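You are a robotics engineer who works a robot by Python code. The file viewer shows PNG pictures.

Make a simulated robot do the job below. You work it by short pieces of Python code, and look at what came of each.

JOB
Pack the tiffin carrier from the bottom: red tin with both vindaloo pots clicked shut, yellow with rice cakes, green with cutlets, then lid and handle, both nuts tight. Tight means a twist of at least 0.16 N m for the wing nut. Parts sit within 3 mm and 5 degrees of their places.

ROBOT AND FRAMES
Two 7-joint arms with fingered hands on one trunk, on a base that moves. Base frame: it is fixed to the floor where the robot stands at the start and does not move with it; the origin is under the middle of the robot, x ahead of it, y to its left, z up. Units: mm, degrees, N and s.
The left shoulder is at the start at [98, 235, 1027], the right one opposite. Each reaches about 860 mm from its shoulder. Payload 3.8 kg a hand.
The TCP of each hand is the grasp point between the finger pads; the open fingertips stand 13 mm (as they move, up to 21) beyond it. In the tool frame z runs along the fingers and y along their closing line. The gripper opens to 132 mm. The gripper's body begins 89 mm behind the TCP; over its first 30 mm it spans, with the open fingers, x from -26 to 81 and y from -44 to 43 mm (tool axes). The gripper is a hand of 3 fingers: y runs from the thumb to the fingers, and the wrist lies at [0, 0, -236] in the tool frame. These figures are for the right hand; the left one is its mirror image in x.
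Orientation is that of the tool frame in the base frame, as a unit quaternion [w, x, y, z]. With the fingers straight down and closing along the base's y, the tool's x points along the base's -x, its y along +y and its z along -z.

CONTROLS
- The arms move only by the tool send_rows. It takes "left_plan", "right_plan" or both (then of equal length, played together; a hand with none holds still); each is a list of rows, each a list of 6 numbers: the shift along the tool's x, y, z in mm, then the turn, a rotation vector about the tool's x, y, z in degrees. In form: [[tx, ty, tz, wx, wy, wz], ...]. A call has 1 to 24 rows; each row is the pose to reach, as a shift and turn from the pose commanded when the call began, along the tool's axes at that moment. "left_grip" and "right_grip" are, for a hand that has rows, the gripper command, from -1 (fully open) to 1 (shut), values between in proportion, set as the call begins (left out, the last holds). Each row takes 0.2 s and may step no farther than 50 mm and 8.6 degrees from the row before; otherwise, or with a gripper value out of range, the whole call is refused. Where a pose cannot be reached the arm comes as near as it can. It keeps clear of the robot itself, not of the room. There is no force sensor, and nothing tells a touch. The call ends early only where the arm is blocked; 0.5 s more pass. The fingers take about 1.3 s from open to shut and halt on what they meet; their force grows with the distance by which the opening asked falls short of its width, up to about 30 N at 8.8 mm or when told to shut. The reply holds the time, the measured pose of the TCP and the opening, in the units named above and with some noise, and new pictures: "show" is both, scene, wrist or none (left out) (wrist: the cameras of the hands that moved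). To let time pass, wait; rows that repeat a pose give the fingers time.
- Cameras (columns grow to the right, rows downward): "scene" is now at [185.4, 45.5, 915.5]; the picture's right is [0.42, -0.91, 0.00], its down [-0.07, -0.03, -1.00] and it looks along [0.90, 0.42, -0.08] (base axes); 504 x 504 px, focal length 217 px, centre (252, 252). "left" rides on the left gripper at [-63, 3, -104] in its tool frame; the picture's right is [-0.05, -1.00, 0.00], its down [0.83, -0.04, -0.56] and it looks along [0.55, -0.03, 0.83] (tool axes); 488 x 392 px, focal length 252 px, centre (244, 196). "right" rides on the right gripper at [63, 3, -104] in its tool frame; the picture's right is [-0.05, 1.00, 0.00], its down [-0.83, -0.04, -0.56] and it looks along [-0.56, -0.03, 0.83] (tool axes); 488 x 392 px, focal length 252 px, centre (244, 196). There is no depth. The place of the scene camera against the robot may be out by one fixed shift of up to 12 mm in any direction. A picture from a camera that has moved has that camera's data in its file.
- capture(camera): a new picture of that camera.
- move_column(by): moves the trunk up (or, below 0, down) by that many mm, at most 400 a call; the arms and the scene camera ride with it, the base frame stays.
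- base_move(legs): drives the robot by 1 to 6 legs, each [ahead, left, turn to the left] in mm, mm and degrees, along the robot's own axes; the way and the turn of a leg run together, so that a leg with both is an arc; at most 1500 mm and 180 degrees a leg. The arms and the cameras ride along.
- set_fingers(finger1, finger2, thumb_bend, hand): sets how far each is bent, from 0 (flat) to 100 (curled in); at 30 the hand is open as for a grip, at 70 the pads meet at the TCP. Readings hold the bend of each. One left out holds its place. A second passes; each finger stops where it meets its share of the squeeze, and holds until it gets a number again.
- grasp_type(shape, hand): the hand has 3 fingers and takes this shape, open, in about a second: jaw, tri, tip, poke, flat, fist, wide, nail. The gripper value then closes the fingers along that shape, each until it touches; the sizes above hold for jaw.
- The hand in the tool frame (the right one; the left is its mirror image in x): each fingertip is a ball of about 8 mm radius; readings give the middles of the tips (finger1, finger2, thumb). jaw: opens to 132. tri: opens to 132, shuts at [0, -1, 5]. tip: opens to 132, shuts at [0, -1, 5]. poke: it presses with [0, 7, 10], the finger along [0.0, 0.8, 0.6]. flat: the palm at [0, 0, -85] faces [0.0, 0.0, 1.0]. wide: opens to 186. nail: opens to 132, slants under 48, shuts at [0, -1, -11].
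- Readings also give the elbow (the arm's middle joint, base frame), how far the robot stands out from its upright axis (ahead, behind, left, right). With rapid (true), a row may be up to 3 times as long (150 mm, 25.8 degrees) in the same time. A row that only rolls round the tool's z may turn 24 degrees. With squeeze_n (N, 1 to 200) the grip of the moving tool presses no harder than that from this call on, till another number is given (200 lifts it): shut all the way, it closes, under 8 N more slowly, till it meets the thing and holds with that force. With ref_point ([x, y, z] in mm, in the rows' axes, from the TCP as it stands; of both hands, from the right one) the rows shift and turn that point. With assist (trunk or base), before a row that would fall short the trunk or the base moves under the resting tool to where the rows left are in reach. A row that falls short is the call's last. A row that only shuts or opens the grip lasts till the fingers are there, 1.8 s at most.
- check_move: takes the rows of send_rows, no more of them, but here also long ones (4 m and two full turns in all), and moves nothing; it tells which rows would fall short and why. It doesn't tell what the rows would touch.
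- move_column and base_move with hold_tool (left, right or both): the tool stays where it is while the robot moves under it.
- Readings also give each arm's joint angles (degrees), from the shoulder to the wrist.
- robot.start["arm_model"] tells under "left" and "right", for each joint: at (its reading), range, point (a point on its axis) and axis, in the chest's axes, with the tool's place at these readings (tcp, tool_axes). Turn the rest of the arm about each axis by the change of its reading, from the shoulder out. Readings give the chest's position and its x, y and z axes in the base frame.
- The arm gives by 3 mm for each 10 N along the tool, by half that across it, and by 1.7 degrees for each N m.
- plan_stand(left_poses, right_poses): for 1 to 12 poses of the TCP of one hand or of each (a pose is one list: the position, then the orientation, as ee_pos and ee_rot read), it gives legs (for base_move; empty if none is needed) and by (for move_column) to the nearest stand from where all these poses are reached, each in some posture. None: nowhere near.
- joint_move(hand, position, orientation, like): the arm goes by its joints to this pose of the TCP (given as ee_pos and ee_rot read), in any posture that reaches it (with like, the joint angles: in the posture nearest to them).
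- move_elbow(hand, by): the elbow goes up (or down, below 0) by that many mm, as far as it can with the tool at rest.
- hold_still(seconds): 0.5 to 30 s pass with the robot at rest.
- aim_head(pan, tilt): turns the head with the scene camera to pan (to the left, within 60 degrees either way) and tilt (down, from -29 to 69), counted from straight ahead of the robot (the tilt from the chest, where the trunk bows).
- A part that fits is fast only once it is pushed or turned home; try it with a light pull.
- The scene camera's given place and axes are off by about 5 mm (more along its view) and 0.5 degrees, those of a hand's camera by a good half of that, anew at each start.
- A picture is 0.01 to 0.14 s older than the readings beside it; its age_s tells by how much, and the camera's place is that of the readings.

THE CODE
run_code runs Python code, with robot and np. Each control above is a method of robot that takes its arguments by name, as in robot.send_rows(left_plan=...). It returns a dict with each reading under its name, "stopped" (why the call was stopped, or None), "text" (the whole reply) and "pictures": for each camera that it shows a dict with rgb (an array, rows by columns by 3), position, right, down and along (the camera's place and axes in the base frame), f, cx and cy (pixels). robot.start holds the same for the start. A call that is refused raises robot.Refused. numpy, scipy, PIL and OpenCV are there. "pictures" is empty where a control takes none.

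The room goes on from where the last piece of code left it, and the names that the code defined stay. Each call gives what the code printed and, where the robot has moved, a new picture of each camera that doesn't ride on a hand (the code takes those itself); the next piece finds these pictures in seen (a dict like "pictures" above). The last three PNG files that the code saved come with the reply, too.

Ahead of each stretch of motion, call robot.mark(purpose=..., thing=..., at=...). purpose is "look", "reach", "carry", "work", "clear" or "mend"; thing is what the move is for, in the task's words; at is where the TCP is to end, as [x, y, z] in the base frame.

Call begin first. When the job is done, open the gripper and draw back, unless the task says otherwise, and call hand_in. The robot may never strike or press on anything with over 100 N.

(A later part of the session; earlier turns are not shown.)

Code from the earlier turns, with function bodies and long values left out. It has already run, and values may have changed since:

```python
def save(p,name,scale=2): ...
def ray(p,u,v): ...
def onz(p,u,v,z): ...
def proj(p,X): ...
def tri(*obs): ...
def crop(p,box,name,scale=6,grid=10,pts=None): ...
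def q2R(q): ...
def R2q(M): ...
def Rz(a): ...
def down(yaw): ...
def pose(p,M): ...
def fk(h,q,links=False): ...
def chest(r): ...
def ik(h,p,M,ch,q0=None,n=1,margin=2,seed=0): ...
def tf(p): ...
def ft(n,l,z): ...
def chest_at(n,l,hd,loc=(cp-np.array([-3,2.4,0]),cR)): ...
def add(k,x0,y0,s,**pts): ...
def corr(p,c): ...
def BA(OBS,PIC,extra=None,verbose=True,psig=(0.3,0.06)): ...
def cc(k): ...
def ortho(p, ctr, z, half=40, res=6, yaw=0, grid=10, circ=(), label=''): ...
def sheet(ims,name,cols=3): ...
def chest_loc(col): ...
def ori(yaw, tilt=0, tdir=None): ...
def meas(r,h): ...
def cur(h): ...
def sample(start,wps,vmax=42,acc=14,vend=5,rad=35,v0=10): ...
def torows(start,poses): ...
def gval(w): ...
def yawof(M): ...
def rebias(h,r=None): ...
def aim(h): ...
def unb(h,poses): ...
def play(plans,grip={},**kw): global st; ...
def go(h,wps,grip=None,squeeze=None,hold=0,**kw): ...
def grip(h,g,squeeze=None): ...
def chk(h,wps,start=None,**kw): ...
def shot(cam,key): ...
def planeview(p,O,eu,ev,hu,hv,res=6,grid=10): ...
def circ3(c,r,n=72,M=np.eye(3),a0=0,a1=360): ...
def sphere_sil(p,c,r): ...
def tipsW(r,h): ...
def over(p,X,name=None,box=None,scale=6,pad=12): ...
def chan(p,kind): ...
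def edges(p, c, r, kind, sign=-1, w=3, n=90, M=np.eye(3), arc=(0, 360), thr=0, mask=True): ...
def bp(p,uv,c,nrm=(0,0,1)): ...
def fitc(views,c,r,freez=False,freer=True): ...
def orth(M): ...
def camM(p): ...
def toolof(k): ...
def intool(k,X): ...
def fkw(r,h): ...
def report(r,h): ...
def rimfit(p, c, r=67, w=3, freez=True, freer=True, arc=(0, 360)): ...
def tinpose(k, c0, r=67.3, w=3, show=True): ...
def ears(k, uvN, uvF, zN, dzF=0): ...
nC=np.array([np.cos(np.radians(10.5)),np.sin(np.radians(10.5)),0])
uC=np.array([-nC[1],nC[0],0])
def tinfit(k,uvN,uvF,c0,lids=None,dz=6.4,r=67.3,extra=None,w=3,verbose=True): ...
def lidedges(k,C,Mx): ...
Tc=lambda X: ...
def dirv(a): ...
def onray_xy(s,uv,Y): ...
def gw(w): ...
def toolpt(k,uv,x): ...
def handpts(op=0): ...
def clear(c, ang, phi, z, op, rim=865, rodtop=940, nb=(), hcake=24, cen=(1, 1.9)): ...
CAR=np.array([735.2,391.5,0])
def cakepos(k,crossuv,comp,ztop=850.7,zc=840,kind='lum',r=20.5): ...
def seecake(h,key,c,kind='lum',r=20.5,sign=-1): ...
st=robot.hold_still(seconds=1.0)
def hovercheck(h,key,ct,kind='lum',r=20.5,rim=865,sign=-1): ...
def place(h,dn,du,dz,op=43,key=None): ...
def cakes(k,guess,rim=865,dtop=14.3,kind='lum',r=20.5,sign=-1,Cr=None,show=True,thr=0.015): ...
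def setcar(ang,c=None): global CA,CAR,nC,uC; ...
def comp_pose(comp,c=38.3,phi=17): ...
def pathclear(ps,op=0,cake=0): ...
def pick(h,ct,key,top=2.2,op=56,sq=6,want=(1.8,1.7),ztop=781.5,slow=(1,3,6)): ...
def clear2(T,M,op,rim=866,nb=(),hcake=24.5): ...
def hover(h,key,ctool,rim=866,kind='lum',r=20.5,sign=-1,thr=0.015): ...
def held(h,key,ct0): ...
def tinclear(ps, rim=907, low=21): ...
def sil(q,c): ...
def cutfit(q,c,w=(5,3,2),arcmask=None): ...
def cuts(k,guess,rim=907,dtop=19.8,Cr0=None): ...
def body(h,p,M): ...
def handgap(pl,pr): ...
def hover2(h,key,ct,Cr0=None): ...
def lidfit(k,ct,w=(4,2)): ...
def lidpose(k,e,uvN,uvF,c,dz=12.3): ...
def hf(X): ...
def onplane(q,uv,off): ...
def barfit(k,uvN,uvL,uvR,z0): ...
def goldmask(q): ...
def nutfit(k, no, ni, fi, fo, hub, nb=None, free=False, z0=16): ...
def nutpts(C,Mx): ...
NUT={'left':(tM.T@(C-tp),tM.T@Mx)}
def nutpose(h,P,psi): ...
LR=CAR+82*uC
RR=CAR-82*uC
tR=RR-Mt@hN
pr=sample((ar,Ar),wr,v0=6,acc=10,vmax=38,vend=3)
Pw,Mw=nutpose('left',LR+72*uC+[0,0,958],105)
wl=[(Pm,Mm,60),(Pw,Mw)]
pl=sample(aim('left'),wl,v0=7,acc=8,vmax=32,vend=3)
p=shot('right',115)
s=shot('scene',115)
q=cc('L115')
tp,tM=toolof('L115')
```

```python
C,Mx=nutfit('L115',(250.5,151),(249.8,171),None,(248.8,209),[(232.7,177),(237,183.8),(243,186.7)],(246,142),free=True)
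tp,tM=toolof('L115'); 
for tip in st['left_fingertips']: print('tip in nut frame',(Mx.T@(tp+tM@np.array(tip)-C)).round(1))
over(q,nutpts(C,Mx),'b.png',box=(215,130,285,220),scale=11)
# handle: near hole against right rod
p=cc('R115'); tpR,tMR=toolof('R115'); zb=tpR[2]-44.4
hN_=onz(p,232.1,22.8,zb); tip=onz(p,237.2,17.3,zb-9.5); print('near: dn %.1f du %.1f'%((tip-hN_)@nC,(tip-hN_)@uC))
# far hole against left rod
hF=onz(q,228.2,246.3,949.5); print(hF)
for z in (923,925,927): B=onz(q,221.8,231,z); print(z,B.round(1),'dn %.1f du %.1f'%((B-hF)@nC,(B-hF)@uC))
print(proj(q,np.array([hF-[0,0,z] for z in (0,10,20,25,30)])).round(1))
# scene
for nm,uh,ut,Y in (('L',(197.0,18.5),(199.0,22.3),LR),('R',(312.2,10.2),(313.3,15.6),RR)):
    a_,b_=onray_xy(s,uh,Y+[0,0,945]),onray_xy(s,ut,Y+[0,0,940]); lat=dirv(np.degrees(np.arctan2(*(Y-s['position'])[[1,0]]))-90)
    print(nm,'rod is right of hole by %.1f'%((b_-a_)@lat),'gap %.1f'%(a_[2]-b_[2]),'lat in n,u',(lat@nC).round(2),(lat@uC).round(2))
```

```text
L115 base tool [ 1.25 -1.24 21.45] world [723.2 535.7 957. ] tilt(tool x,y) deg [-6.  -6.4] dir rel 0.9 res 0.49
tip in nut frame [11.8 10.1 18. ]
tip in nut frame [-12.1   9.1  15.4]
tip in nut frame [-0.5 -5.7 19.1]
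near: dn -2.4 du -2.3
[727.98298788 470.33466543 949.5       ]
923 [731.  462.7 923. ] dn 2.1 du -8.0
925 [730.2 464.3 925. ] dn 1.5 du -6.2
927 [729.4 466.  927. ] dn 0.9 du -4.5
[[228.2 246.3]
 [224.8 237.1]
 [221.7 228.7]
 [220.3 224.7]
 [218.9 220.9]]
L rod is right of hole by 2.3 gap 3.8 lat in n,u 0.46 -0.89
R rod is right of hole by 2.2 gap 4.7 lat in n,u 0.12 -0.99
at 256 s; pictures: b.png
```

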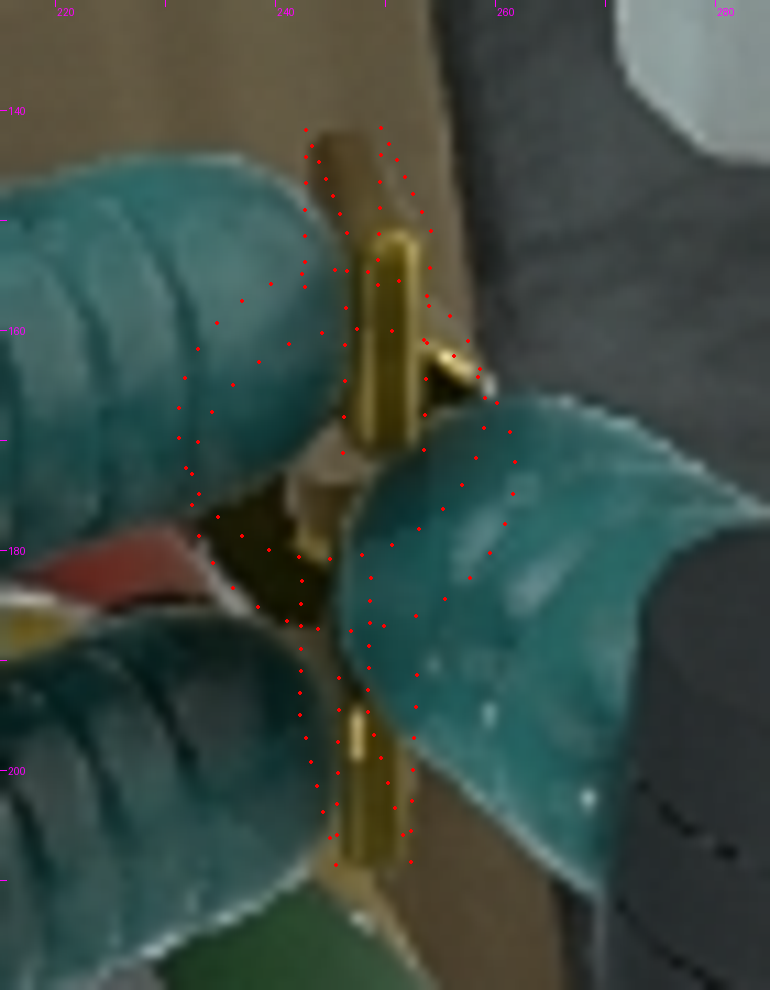

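```python
robot.mark(purpose='carry',thing='handle',at=[float(tR[0]),float(tR[1]),972.])
a,A=aim('right'); cen=a+A@np.array([-17.3,0,0]); R_=Rz(-0.9)
t=cen+R_@(a-cen)-1.05*nC-2.3*uC; A2=R_@A
play({'right':[(t-[0,0,0.6],A2),(t-[0,0,1.5],A2)]})
q=shot('left',116); p=shot('right',116); crop(p,(200,0,270,60),'a.png',12); crop(q,(195,135,275,265),'b.png',8)
s=shot('scene',116); crop(s,(175,0,335,50),'c.png',8); print(st['left_width'])
```

```text
right t 256.6 p [740.3 366.9 992.7] yaw 95.7 dev [ 1.4  1.  -0.8] fkdev [1.  1.4 1. ] [-0.3  0.1 -0.2] w 9.7 bend [67.0, 67.0, 68.0] tips [[12.1, 12.7, 4.3], [-11.9, 13.6, 3.8], [0.3, -11.7, 3.9]] q [130, 29, -70, 45, 95, -104, -115] chest [203.1, 143.2, 1066.9]
0.0
at 257 s; pictures: scene, a.png, b.png, c.png
```

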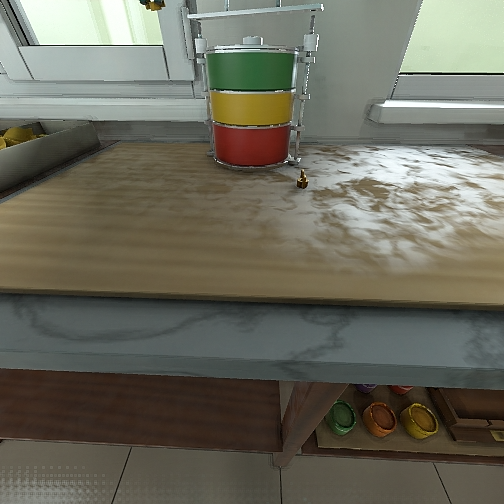

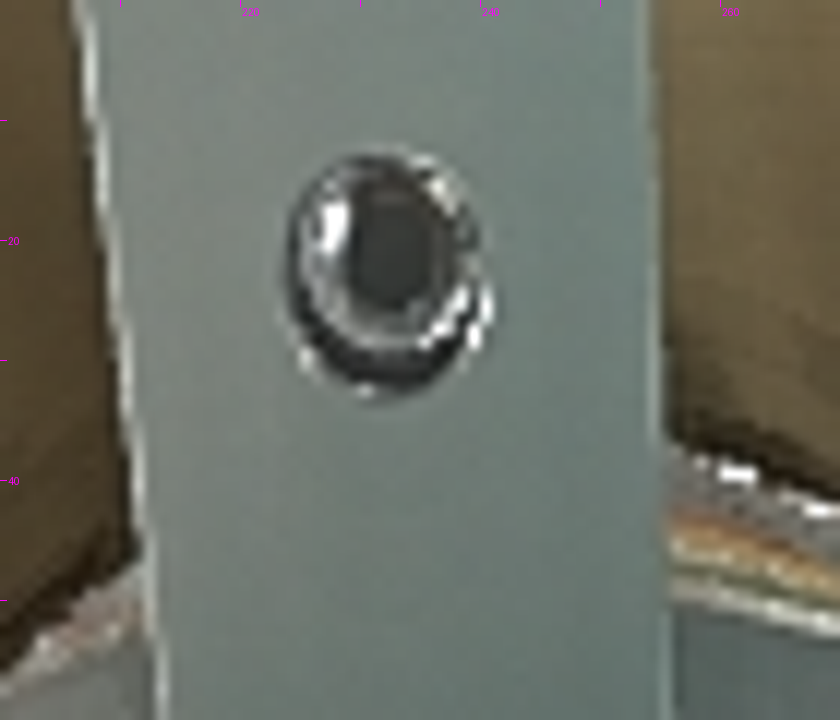

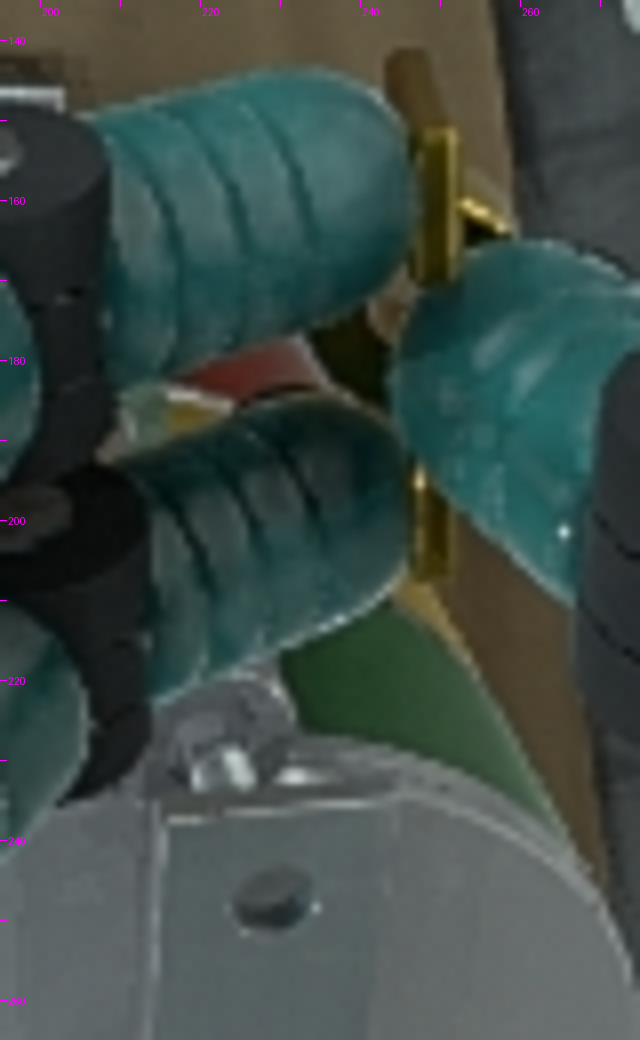

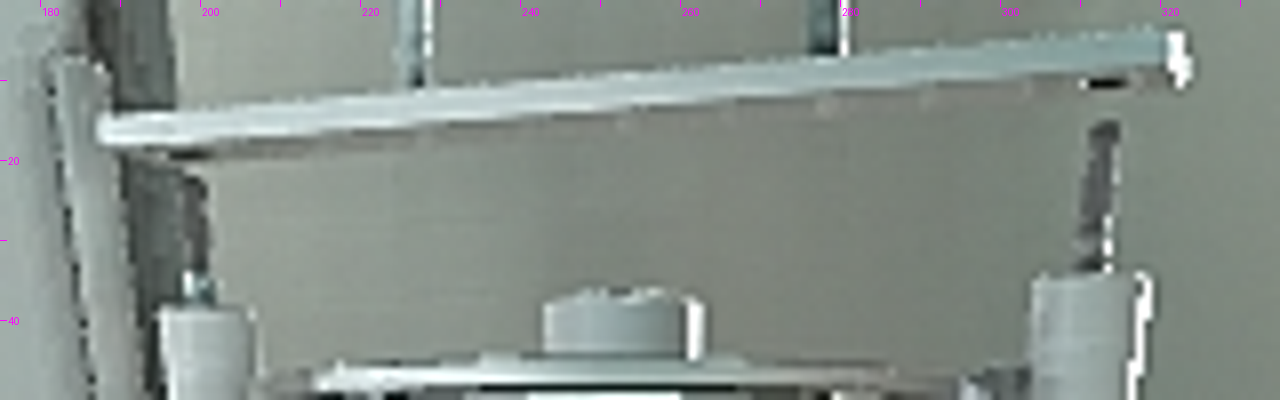

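```python
q=cc('L116'); tp,tM=toolof('L116'); print(st['left_fingertips'],st['left_bend'])
crop(q,(215,130,285,220),'a.png',11)
crop(cc('S116'),(130,0,175,20),'b.png',22); crop(cc('S115'),(130,0,175,20),'c.png',22)
```

```text
[[-12.1, 7.3, 3.7], [11.7, 6.0, 4.9], [0.1, -8.1, 2.9]] [71.0, 71.0, 70.0]
at 257 s; pictures: a.png, b.png, c.png
```

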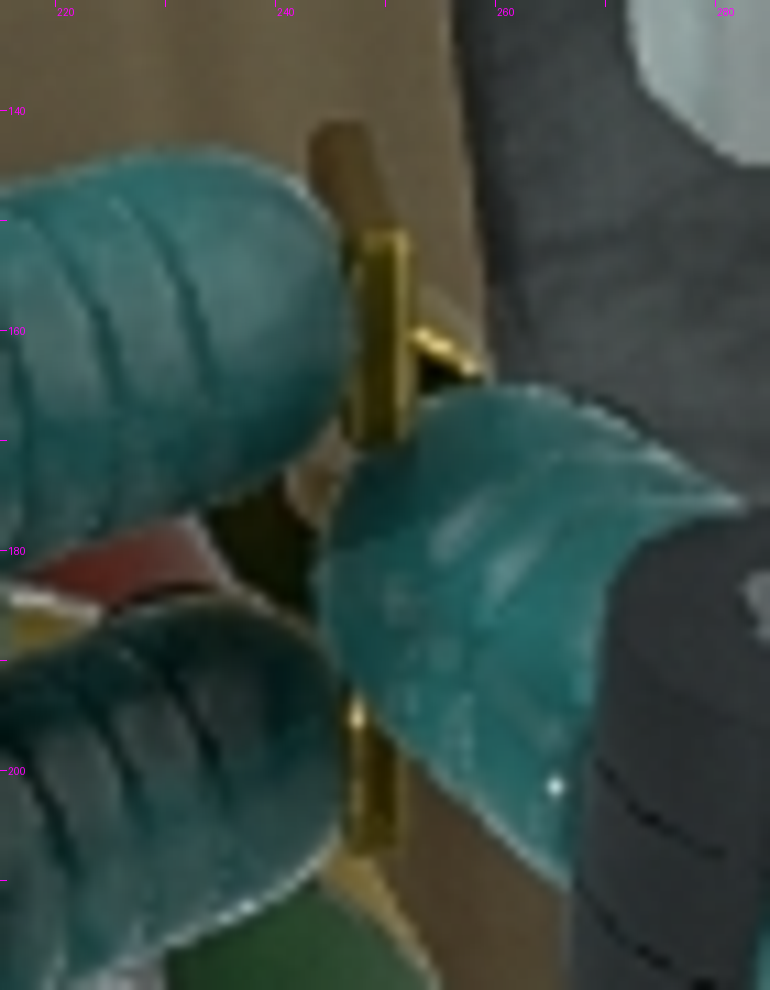

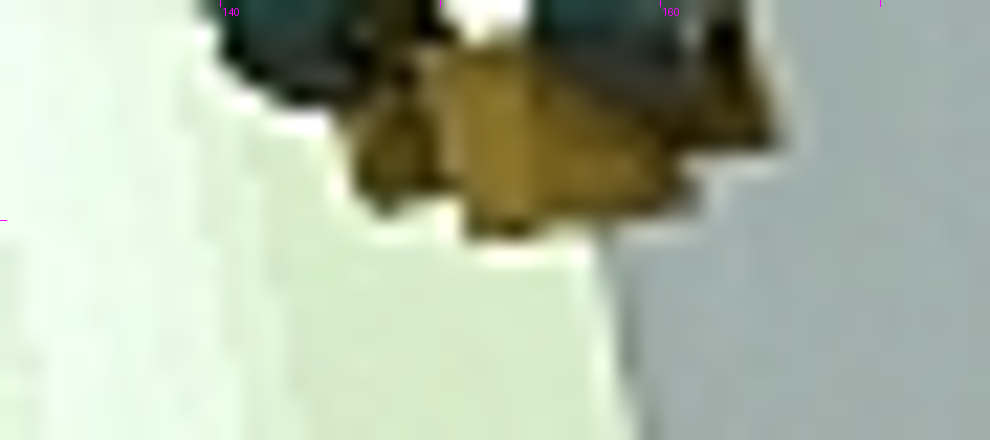

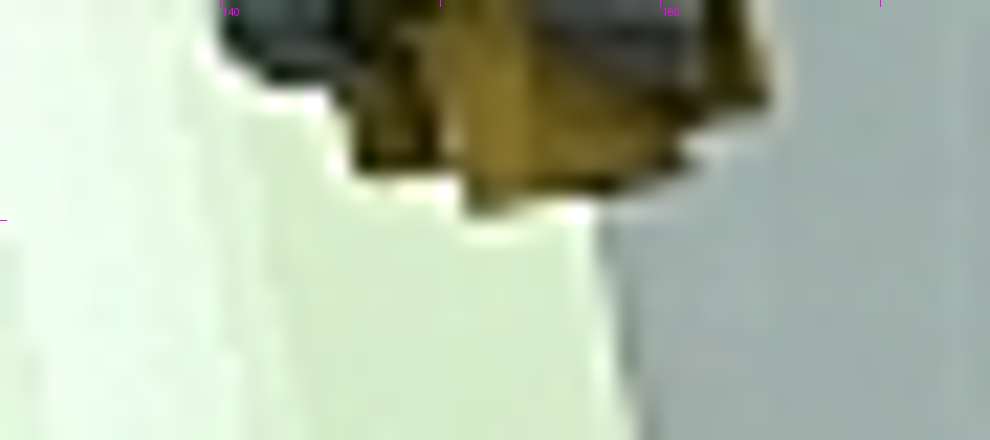

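```python
a,A=aim('left'); Mv=down(102); t=np.array([695.,566,782.5])
robot.mark(purpose='mend',thing='wing nut',at=[float(x) for x in t])
ps=sample((a,A),[(np.array([700.,560,880]),Mv,40),(t,Mv)],v0=16,acc=18,vmax=46,vend=6)
print(len(ps),[p_[2].round(0) for p_,_ in ps],pathclear(ps,-14))
play({'left':ps})
q=shot('left',117); crop(q,(205,120,295,225),'a.png',9); s=shot('scene',117); crop(s,(125,115,185,165),'b.png',16)
```

```text
8 [np.float64(963.0), np.float64(935.0), np.float64(897.0), np.float64(858.0), np.float64(826.0), np.float64(802.0), np.float64(788.0), np.float64(782.0)] 54.8
left t 258.7 p [694.5 565.1 780.7] yaw 102.1 dev [-0.5 -0.9 -1.8] fkdev [-0.8  0.2 -0.5] [ 0.4 -0.   0.1] w 0.0 bend [70.0, 71.0, 70.0] tips [[-12.1, 7.3, 3.7], [11.7, 6.0, 4.9], [0.2, -7.8, 4.1]] q [104, 42, -69, 52, -96, 88, 20] chest [203.1, 143.2, 1066.9]
at 259 s; pictures: scene, a.png, b.png
```

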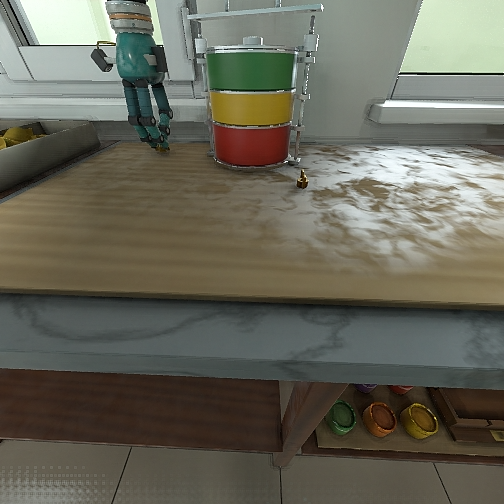

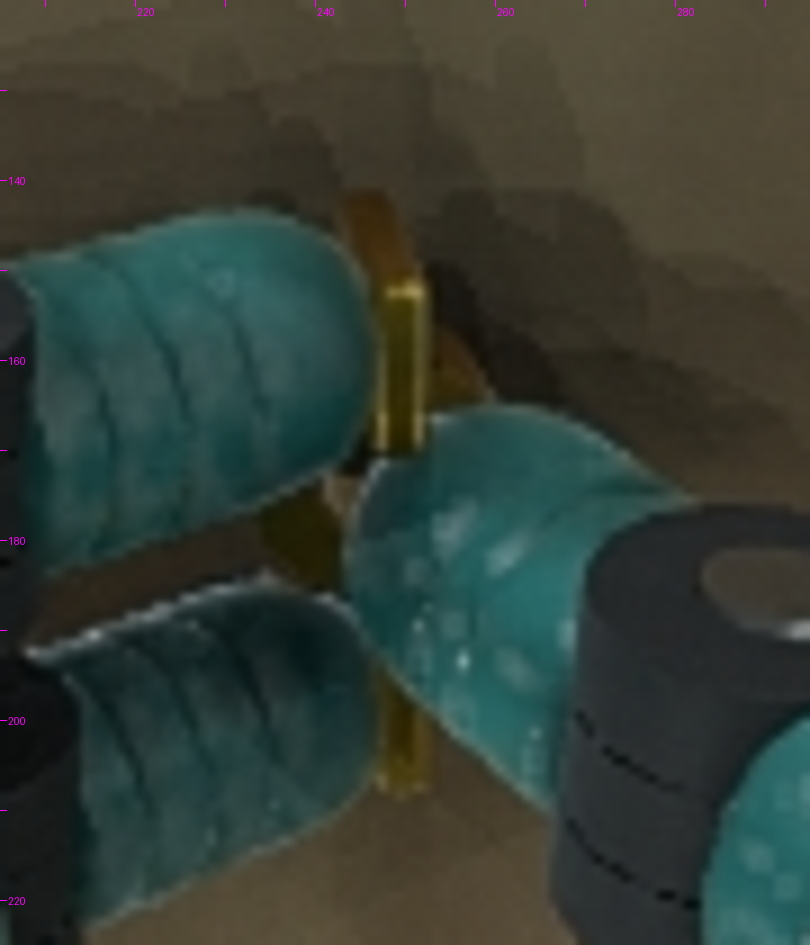

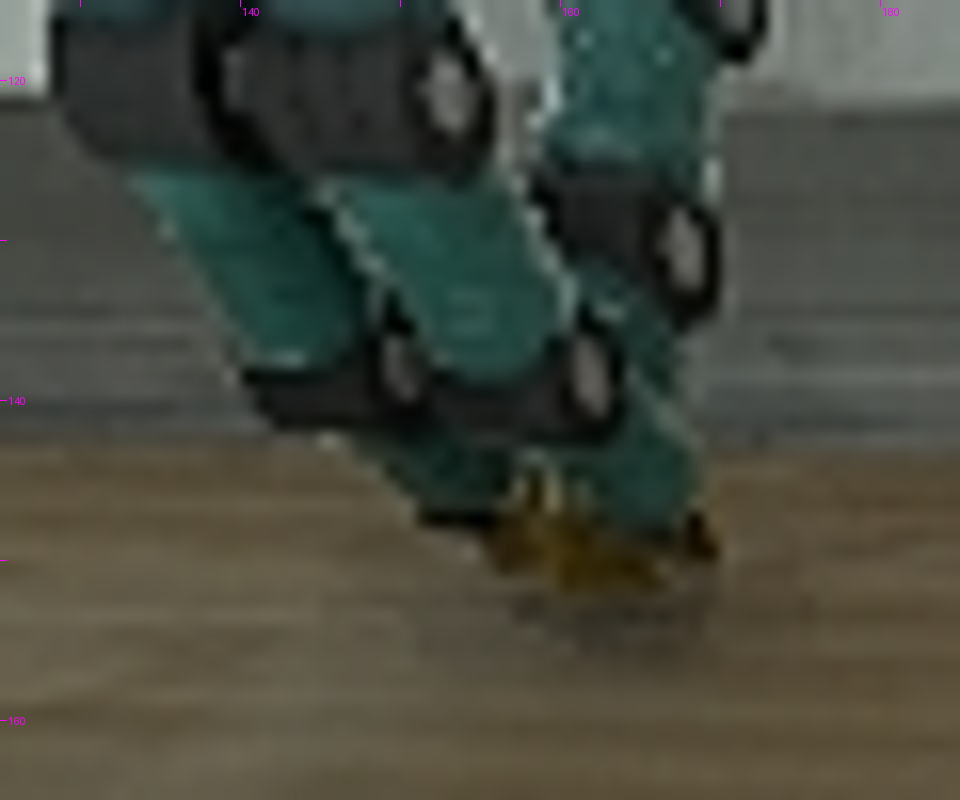

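```python
C,Mx=nutfit('L117',(250,151.3),(249.4,170.3),None,(249.5,208.2),[(233.7,176.5),(237,182.3),(242,185.5),(258.7,163.8),(253.5,160.0)],(245.7,141),free=True)
C2,Mx2=nutfit('L116',(249.9,150.9),(249.2,170.3),None,(248.8,207.7),[(233.3,176.5),(237,182.3),(242,185.3),(258.7,163.8),(253.5,159.8)],(245.7,141),free=True)
over(cc('L117'),nutpts(C,Mx),'c.png',box=(215,130,285,220),scale=11)
p=shot('right',118); crop(p,(200,0,270,60),'a.png',12); s=shot('scene',118); crop(s,(175,0,335,50),'b.png',8)
```

```text
L117 base tool [ 0.91 -1.63 22.16] world [694.9 564.8 761. ] tilt(tool x,y) deg [-4.5 -5.3] dir rel 3.5 res 0.66
L116 base tool [ 1.02 -1.41 22.66] world [721.9 535.7 956.3] tilt(tool x,y) deg [-4.5 -5.5] dir rel 2.0 res 0.55
at 259 s; pictures: c.png, a.png, b.png
```

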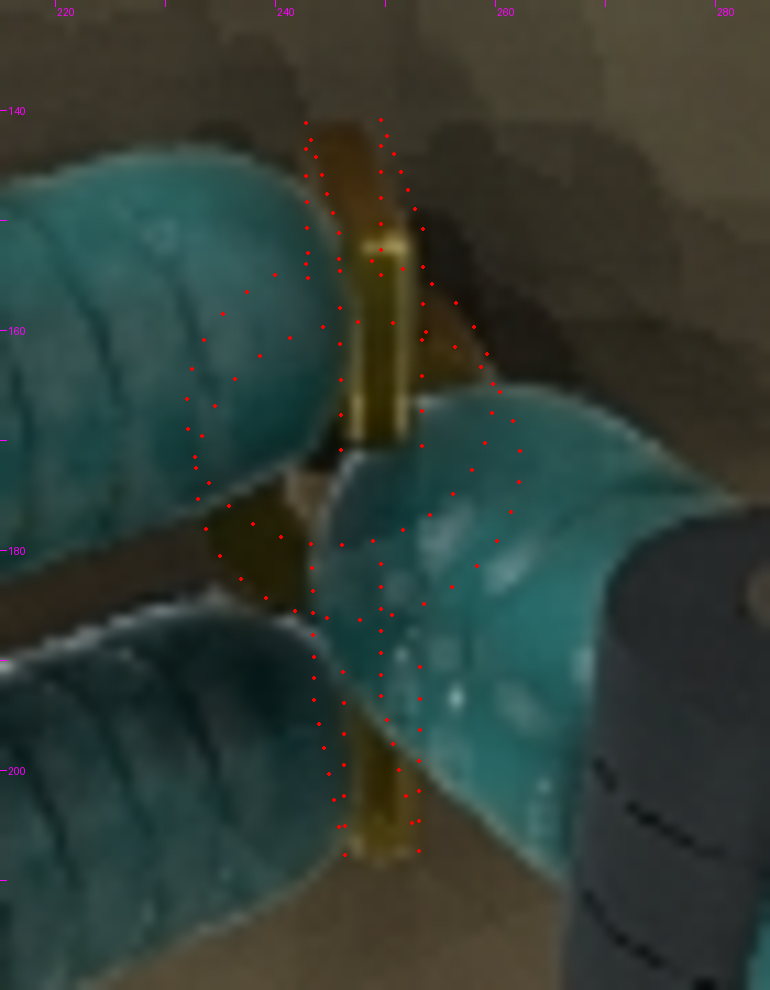

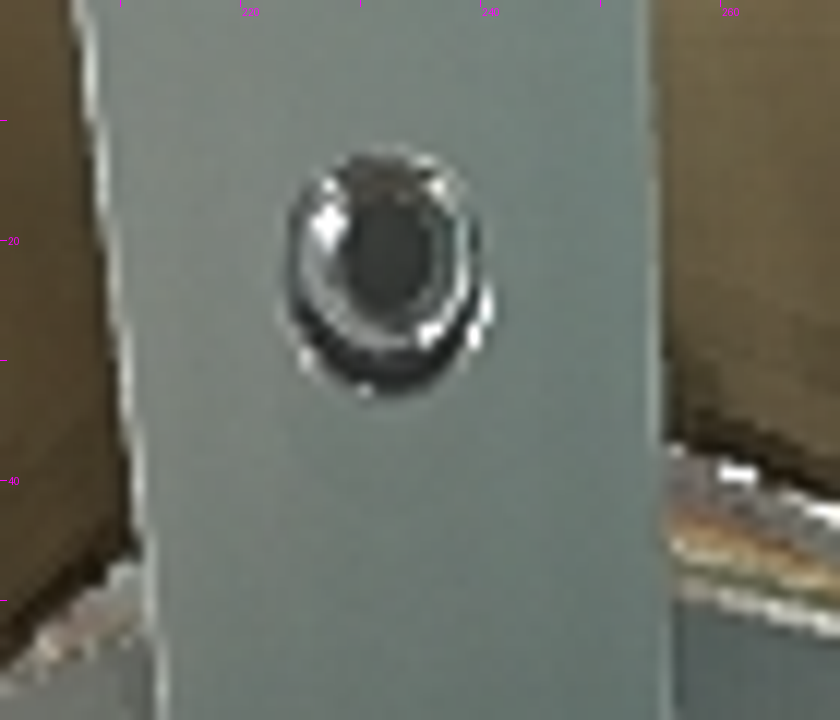

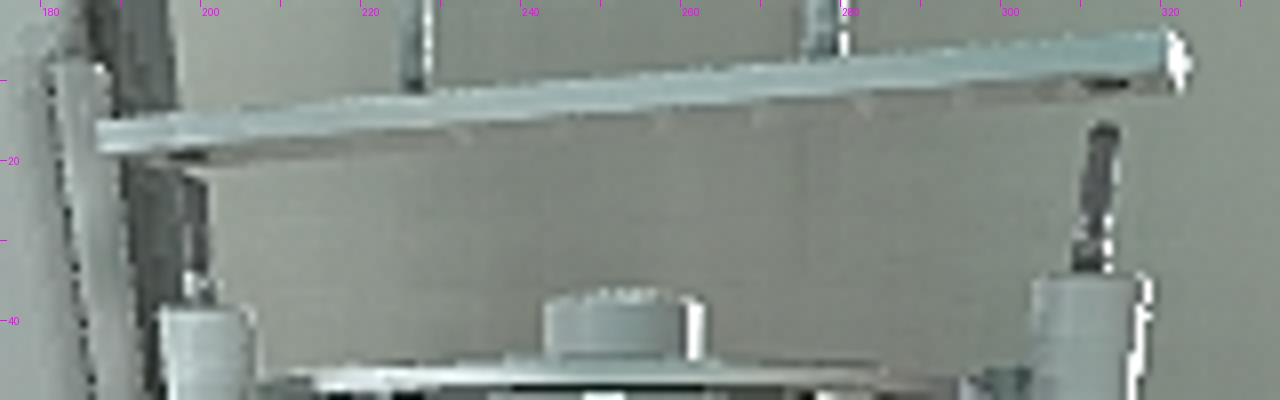

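```python
robot.mark(purpose='carry',thing='handle',at=[float(tR[0]),float(tR[1]),971.])
a,A=aim('right'); t=a-0.8*uC
play({'right':[(t-[0,0,z],A) for z in (1.5,3.5,6,9,13,17,20,22)]})
p=shot('right',119); crop(p,(200,0,270,60),'a.png',12); s=shot('scene',119); crop(s,(175,0,335,70),'b.png',8)
q=shot('left',119); over(q,nutpts(C,Mx),'c.png',box=(215,130,285,220),scale=11)
```

```text
right t 260.6 p [740.6 364.5 971.3] yaw 95.7 dev [ 1.6 -0.6 -0.2] fkdev [ 0.9 -0.3  1. ] [-0.3  0.1 -0.2] w 9.8 bend [67.0, 67.0, 68.0] tips [[12.1, 12.7, 4.3], [-11.9, 13.6, 3.8], [0.3, -11.7, 3.9]] q [127, 30, -70, 49, 94, -103, -113] chest [203.0, 143.2, 1066.9]
at 261 s; pictures: scene, a.png, b.png, c.png
```

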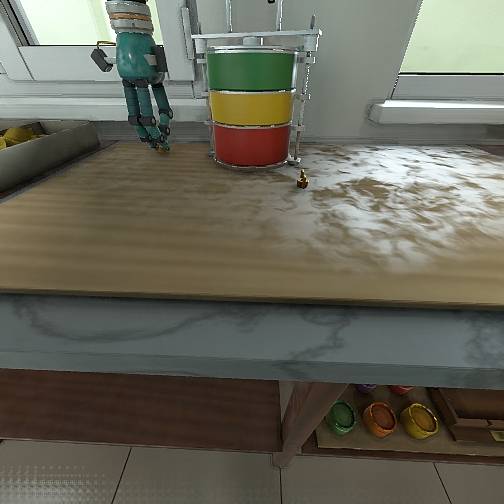

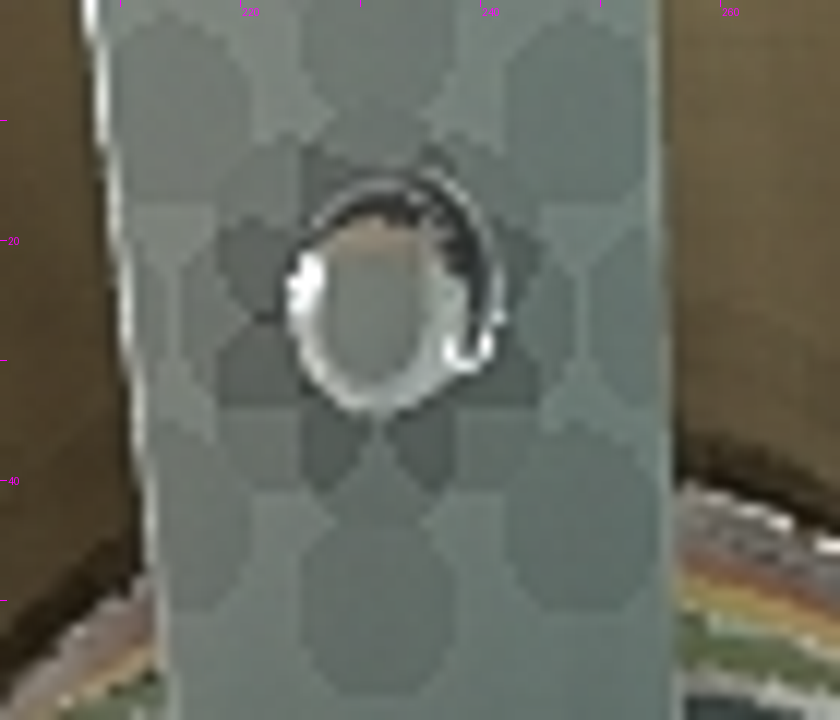

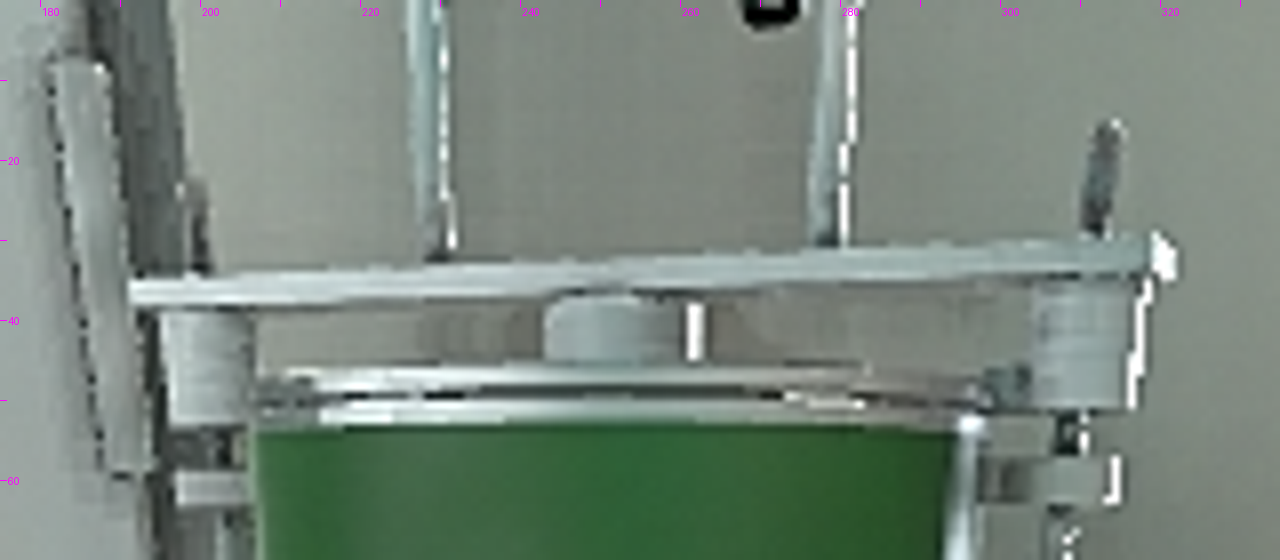

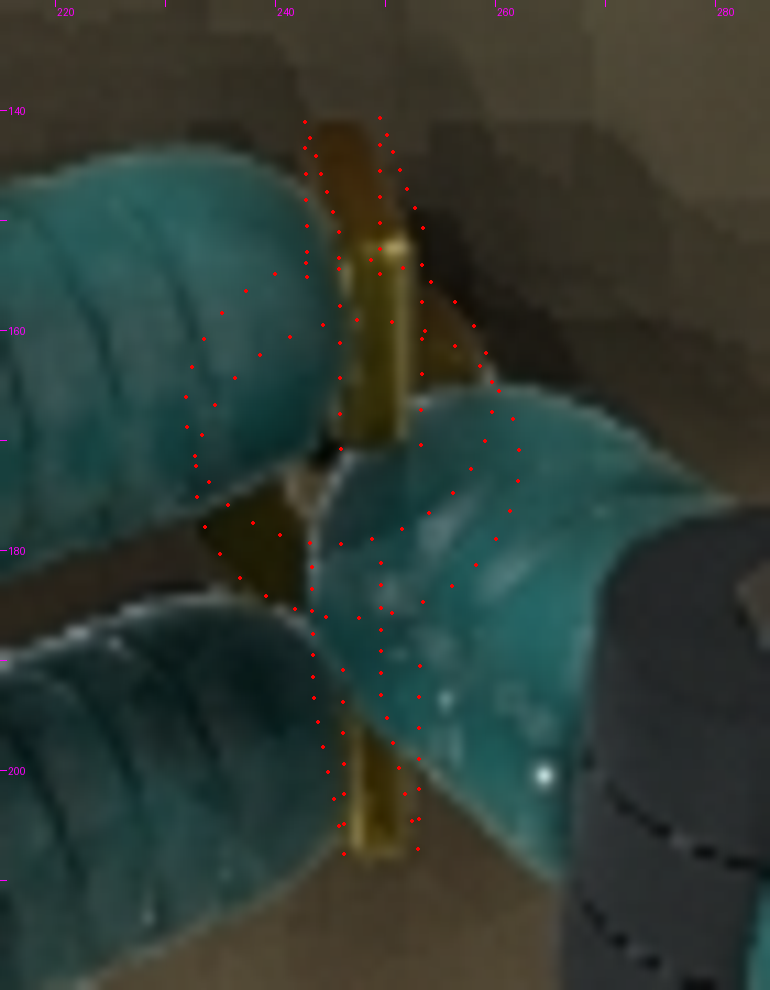

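```python
tp,tM=toolof('L117'); NUT['left']=(tM.T@(C-tp),tM.T@Mx)
p=cc('R119'); tpR,tMR=toolof('R119'); tip=onz(p,231,25,tpR[2]-31); print('right rod',tip,tpR)
q=cc('R97'); a_,b_=onz(q,355.5,63.5,776),onz(q,387,68.5,776); print('nut2',(a_+b_)/2,np.degrees(np.arctan2(*(a_-b_)[[1,0]])))
ar,Ar=aim('right')
robot.mark(purpose='clear',thing='handle',at=[float(ar[0]),float(ar[1]),1000.])
grip('right',gw(34))
setcar(6.0,(737.5,385.0)); LR=CAR+82*uC; RR=CAR-82*uC; print(LR,RR)
n2=np.array([651,267,0.]); M2=down(25)
wr=[(ar+[0,0,34],Ar,16),(np.array([655.,300,1000]),down(70),40),(n2+[-3,-3,870],down(30),30),(n2+[0,0,802],M2)]
pr=sample((ar,Ar),wr,v0=6,acc=12,vend=4)
al,Al=aim('left'); Ph,Mh_=nutpose('left',LR+[0,0,945],140)
wl=[(np.array([697.,560,975]),down(125),45),(Ph+[0,0,10],Mh_,10),(Ph,Mh_)]
pl=sample((al,Al),wl,v0=6,acc=7,vmax=28,vend=3)
blk=np.array([CAR+u_*uC+n_*nC+[0,0,z_] for u_ in np.arange(-38,39,2) for n_ in (-6.5,6.5) for z_ in (959,965,971)]+[CAR+u_*uC+[0,0,z_] for u_ in (-38,38) for z_ in range(926,960,3)])
def blkclear(ps,op,h):
    HP,HR=handpts(op); return [round(float((np.linalg.norm((p_+HP@M_.T)[:,None]-blk[None],axis=2)-HR[:,None]).min())) for p_,M_ in ps]
print(len(pl),len(pr),handgap(pl,pr)); print(blkclear(pr,-1,'right'),pathclear(pr,-1),tinclear(pr,rim=925)); print(blkclear(pl,-18,'left'),pathclear(pl,-18))
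chk('left',wl); chk('right',wr)
```

```text
right rod [746.60347482 302.02815497 941.38426713] [739.66274429 365.9477037  972.38426713]
nut2 [658.47728333 265.71636372 776.        ] 21.764581474468176
right t 261.8 p [740.4 364.6 971.5] yaw 95.7 dev [ 1.4 -0.5  0. ] fkdev [ 1.3 -0.6  1.1] [-0.3  0.2 -0.2] w 32.6 bend [60.0, 60.0, 60.0] tips [[12.0, 25.2, 5.4], [-12.8, 24.8, 4.7], [0.3, -25.9, 3.2]] q [127, 30, -70, 49, 94, -103, -113] chest [203.0, 143.1, 1066.9]
[728.92866601 466.55079542   0.        ] [746.07133399 303.44920458   0.        ]
16 16 [105, 105, 110, 125, 144, 161, 171, 173, 167, 153, 137, 122, 109, 102, 100, 100]
[10, 18, 22, 22, 43, 64, 75, 86, 97, 94, 91, 91, 94, 94, 96, 97] 54.0 26.4
[136, 131, 125, 122, 117, 115, 114, 110, 96, 76, 52, 33, 18, 9, 8, 7] 12.9
11 rows; max err 0.0 end q [125.  30. -68.  45. -96. 104.  63.] min [105.  30. -68.  45. -96.  88.  21.] max [126.  44. -65.  53. -93. 105.  63.]
left hand would fall short: row 10, 11 (row 10: the arm would meet the other arm; short by 6.0 mm and 1.0 degrees; the last pose is in reach with the trunk moved by -50.0 mm; with assist the robot looks for a place from which the rows are in reach)
left fingertips at the last pose, as now bent (base frame): [[714.0, 466.0, 963.0], [732.0, 451.0, 960.0], [733.0, 469.0, 963.0]]
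15 rows; max err 0.0 end q [108.  50. -77. 101.  88. -85. -16.] min [ 108.   30.  -77.   47.   88. -105. -113.] max [129.  52. -67. 102. 102. -85. -16.]
every row is in reach
right fingertips at the last pose, as now bent (base frame): [[630.0, 284.0, 797.0], [651.0, 294.0, 796.0], [662.0, 242.0, 798.0]]
at 262 s; pictures: scene
```

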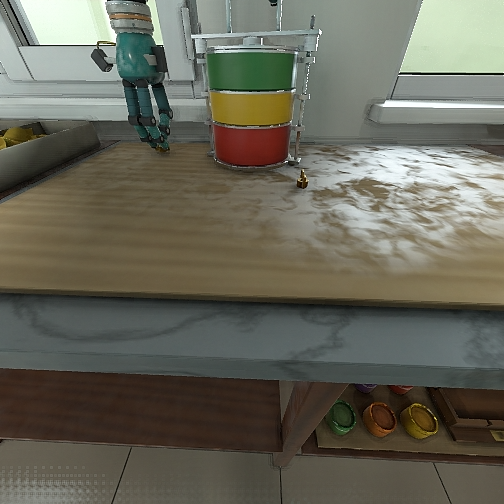

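```python
for z in (945,938,932,926.5):
    print(z,[(psi,blkclear([nutpose('left',LR+[0,0,z],psi)],-18,'left')[0]) for psi in (150,140,130,120,60,40,30,20,10,0,-10,-20,-40,-60,-80)])
```

```text
945 [(150, 2), (140, 7), (130, 13), (120, 17), (60, 22), (40, 21), (30, 20), (20, 21), (10, 21), (0, 21), (-10, 22), (-20, 22), (-40, 25), (-60, 30), (-80, 25)]
938 [(150, 1), (140, 7), (130, 12), (120, 17), (60, 21), (40, 18), (30, 17), (20, 17), (10, 16), (0, 17), (-10, 18), (-20, 21), (-40, 24), (-60, 30), (-80, 25)]
932 [(150, 0), (140, 7), (130, 12), (120, 17), (60, 21), (40, 15), (30, 13), (20, 13), (10, 13), (0, 13), (-10, 15), (-20, 18), (-40, 24), (-60, 30), (-80, 26)]
926.5 [(150, 0), (140, 7), (130, 12), (120, 17), (60, 19), (40, 12), (30, 10), (20, 9), (10, 9), (0, 10), (-10, 12), (-20, 16), (-40, 24), (-60, 31), (-80, 27)]
at 262 s; pictures: none, as the robot has not moved
```

```python
n2=np.array([653.5,266.5,0.]); M2=down(23)
wr=[(ar+[0,0,34],Ar,16),(np.array([655.,300,1000]),down(70),40),(n2+[-3,-3,870],down(28),30),(n2+[0,0,802],M2)]
pr=sample((ar,Ar),wr,v0=6,acc=12,vend=4)
Ph,Mh_=nutpose('left',LR+[0,0,945],135)
wl=[(np.array([697.,560,975]),down(122),45),(Ph+[0,0,10],Mh_,10),(Ph,Mh_)]
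pl=sample((al,Al),wl,v0=6,acc=7,vmax=28,vend=3); print(handgap(pl,pr))
robot.mark(purpose='carry',thing='wing nut',at=[float(x) for x in Ph])
play({'left':pl,'right':pr})
q=shot('left',120); save(q,'a.png',2); s=shot('scene',120); crop(s,(165,0,245,50),'b.png',14)
tp,tM=toolof('L120'); over(q,nutpts(tp+tM@NUT['left'][0],tM@NUT['left'][1]),'c.png',box=(205,110,295,220),scale=9)
```

```text
[105, 105, 111, 126, 145, 162, 171, 174, 167, 153, 137, 122, 109, 101, 100, 99]
left t 265.5 p [726.2 463.4 965.3] yaw 131.5 dev [-0.5 -0.1 -1.6] fkdev [-0.5 -1.1 -1.8] [-0.2  0.1  0.2] w 0.0 bend [70.0, 71.0, 71.0] tips [[-12.1, 7.3, 3.7], [12.1, 4.9, 4.4], [0.2, -7.8, 4.1]] q [126, 32, -69, 47, -95, 104, 59] chest [204.1, 141.2, 1062.5]
right t 265.5 p [653.9 264.6 801.6] yaw 23.1 dev [ 0.4 -1.9 -0.4] fkdev [-0.3 -3.7 -1.6] [-0.4  0.4  0.1] w 33.0 bend [60.0, 60.0, 60.0] tips [[12.0, 25.2, 5.4], [-11.4, 24.9, 4.6], [0.3, -25.9, 3.2]] q [111, 51, -80, 100, 91, -83, -15] chest [204.1, 141.2, 1062.5]
at 265 s; pictures: scene, a.png, b.png, c.png
```

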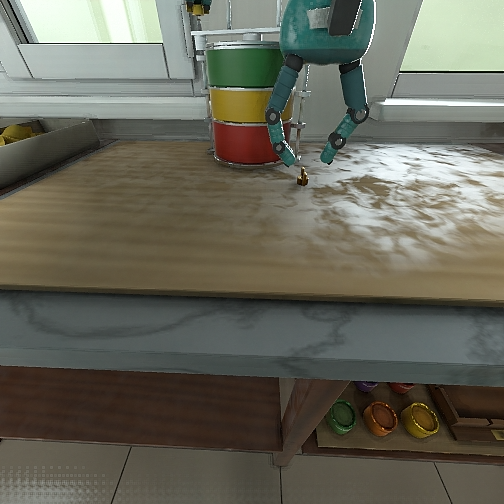

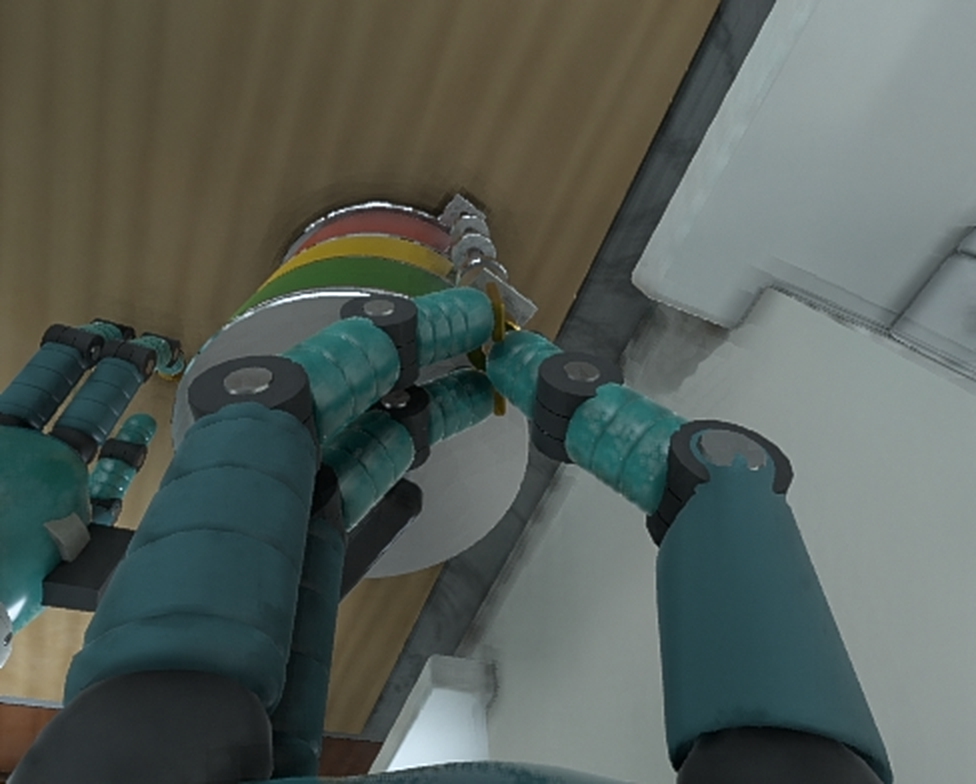

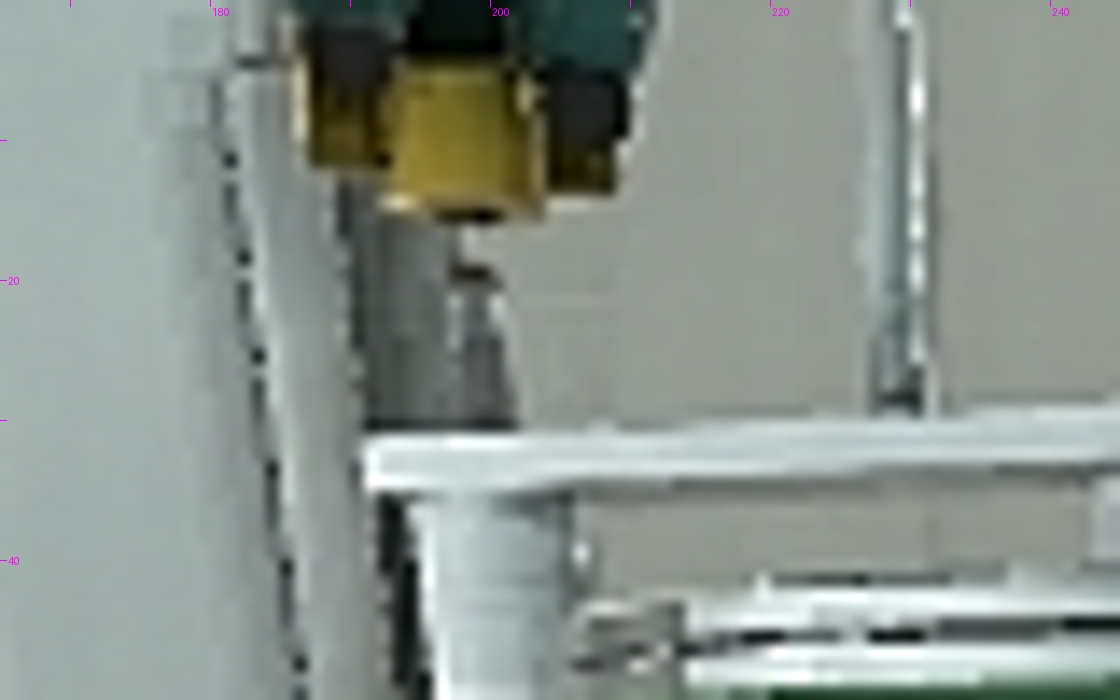

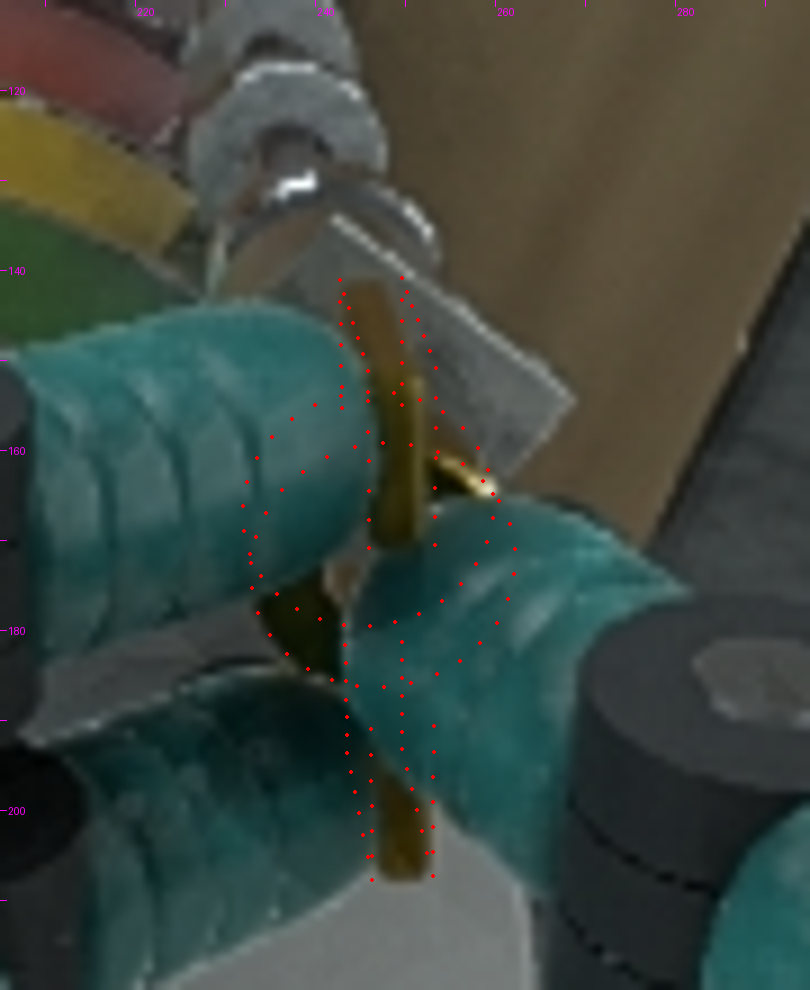

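```python
q=cc('L120'); tp,tM=toolof('L120'); Cn=tp+tM@NUT['left'][0]; print('nut base',Cn)
crop(q,(212,92,277,162),'a.png',14)
b=onray_xy(s,(198.3,15.3),LR); tt=onray_xy(s,(198.7,19.2),LR); bt=onray_xy(s,(200,31),LR); print(b,tt,bt)
zbar=Cn[2]-(b[2]-bt[2]); d34=dirv(34.5); l34=dirv(34.5-90)
c1,c2=onz(q,242,133.5,zbar),onz(q,269.2,154.5,zbar); print('bar width',np.linalg.norm(c1-c2),zbar); Rb=(c1+c2)/2-10.5*uC
print('from bar: depth %.1f lat %.1f'%((Rb-Cn)@d34,(Rb-Cn)@l34))
for dz in (-1,0,1):
    G_=onz(q,237.7,128,zbar-24+dz); print('from green ear: depth %.1f lat %.1f'%((G_-Cn)@d34,(G_-Cn)@l34))
over(q,[np.array([Cn-[0,0,z] for z in range(0,170,6)]),circ3(np.r_[Cn[:2],zbar-24],9.5,30),circ3(np.r_[Cn[:2],zbar-24],3,12),circ3(np.r_[Cn[:2],zbar-65],9.5,30)],'b.png',box=(212,92,277,172),scale=12)
```

```text
nut base [727.86357839 467.67106209 945.75788678]
[727.80832724 468.18206576 943.4941495 ] [727.79504946 468.20122231 939.62032787] [727.82876846 468.15256618 927.51902564]
bar width 21.677283868156525 929.7827629257615
from bar: depth 1.2 lat 0.3
from green ear: depth -3.5 lat -10.9
from green ear: depth -3.6 lat -11.1
from green ear: depth -3.7 lat -11.4
at 265 s; pictures: a.png, b.png
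```

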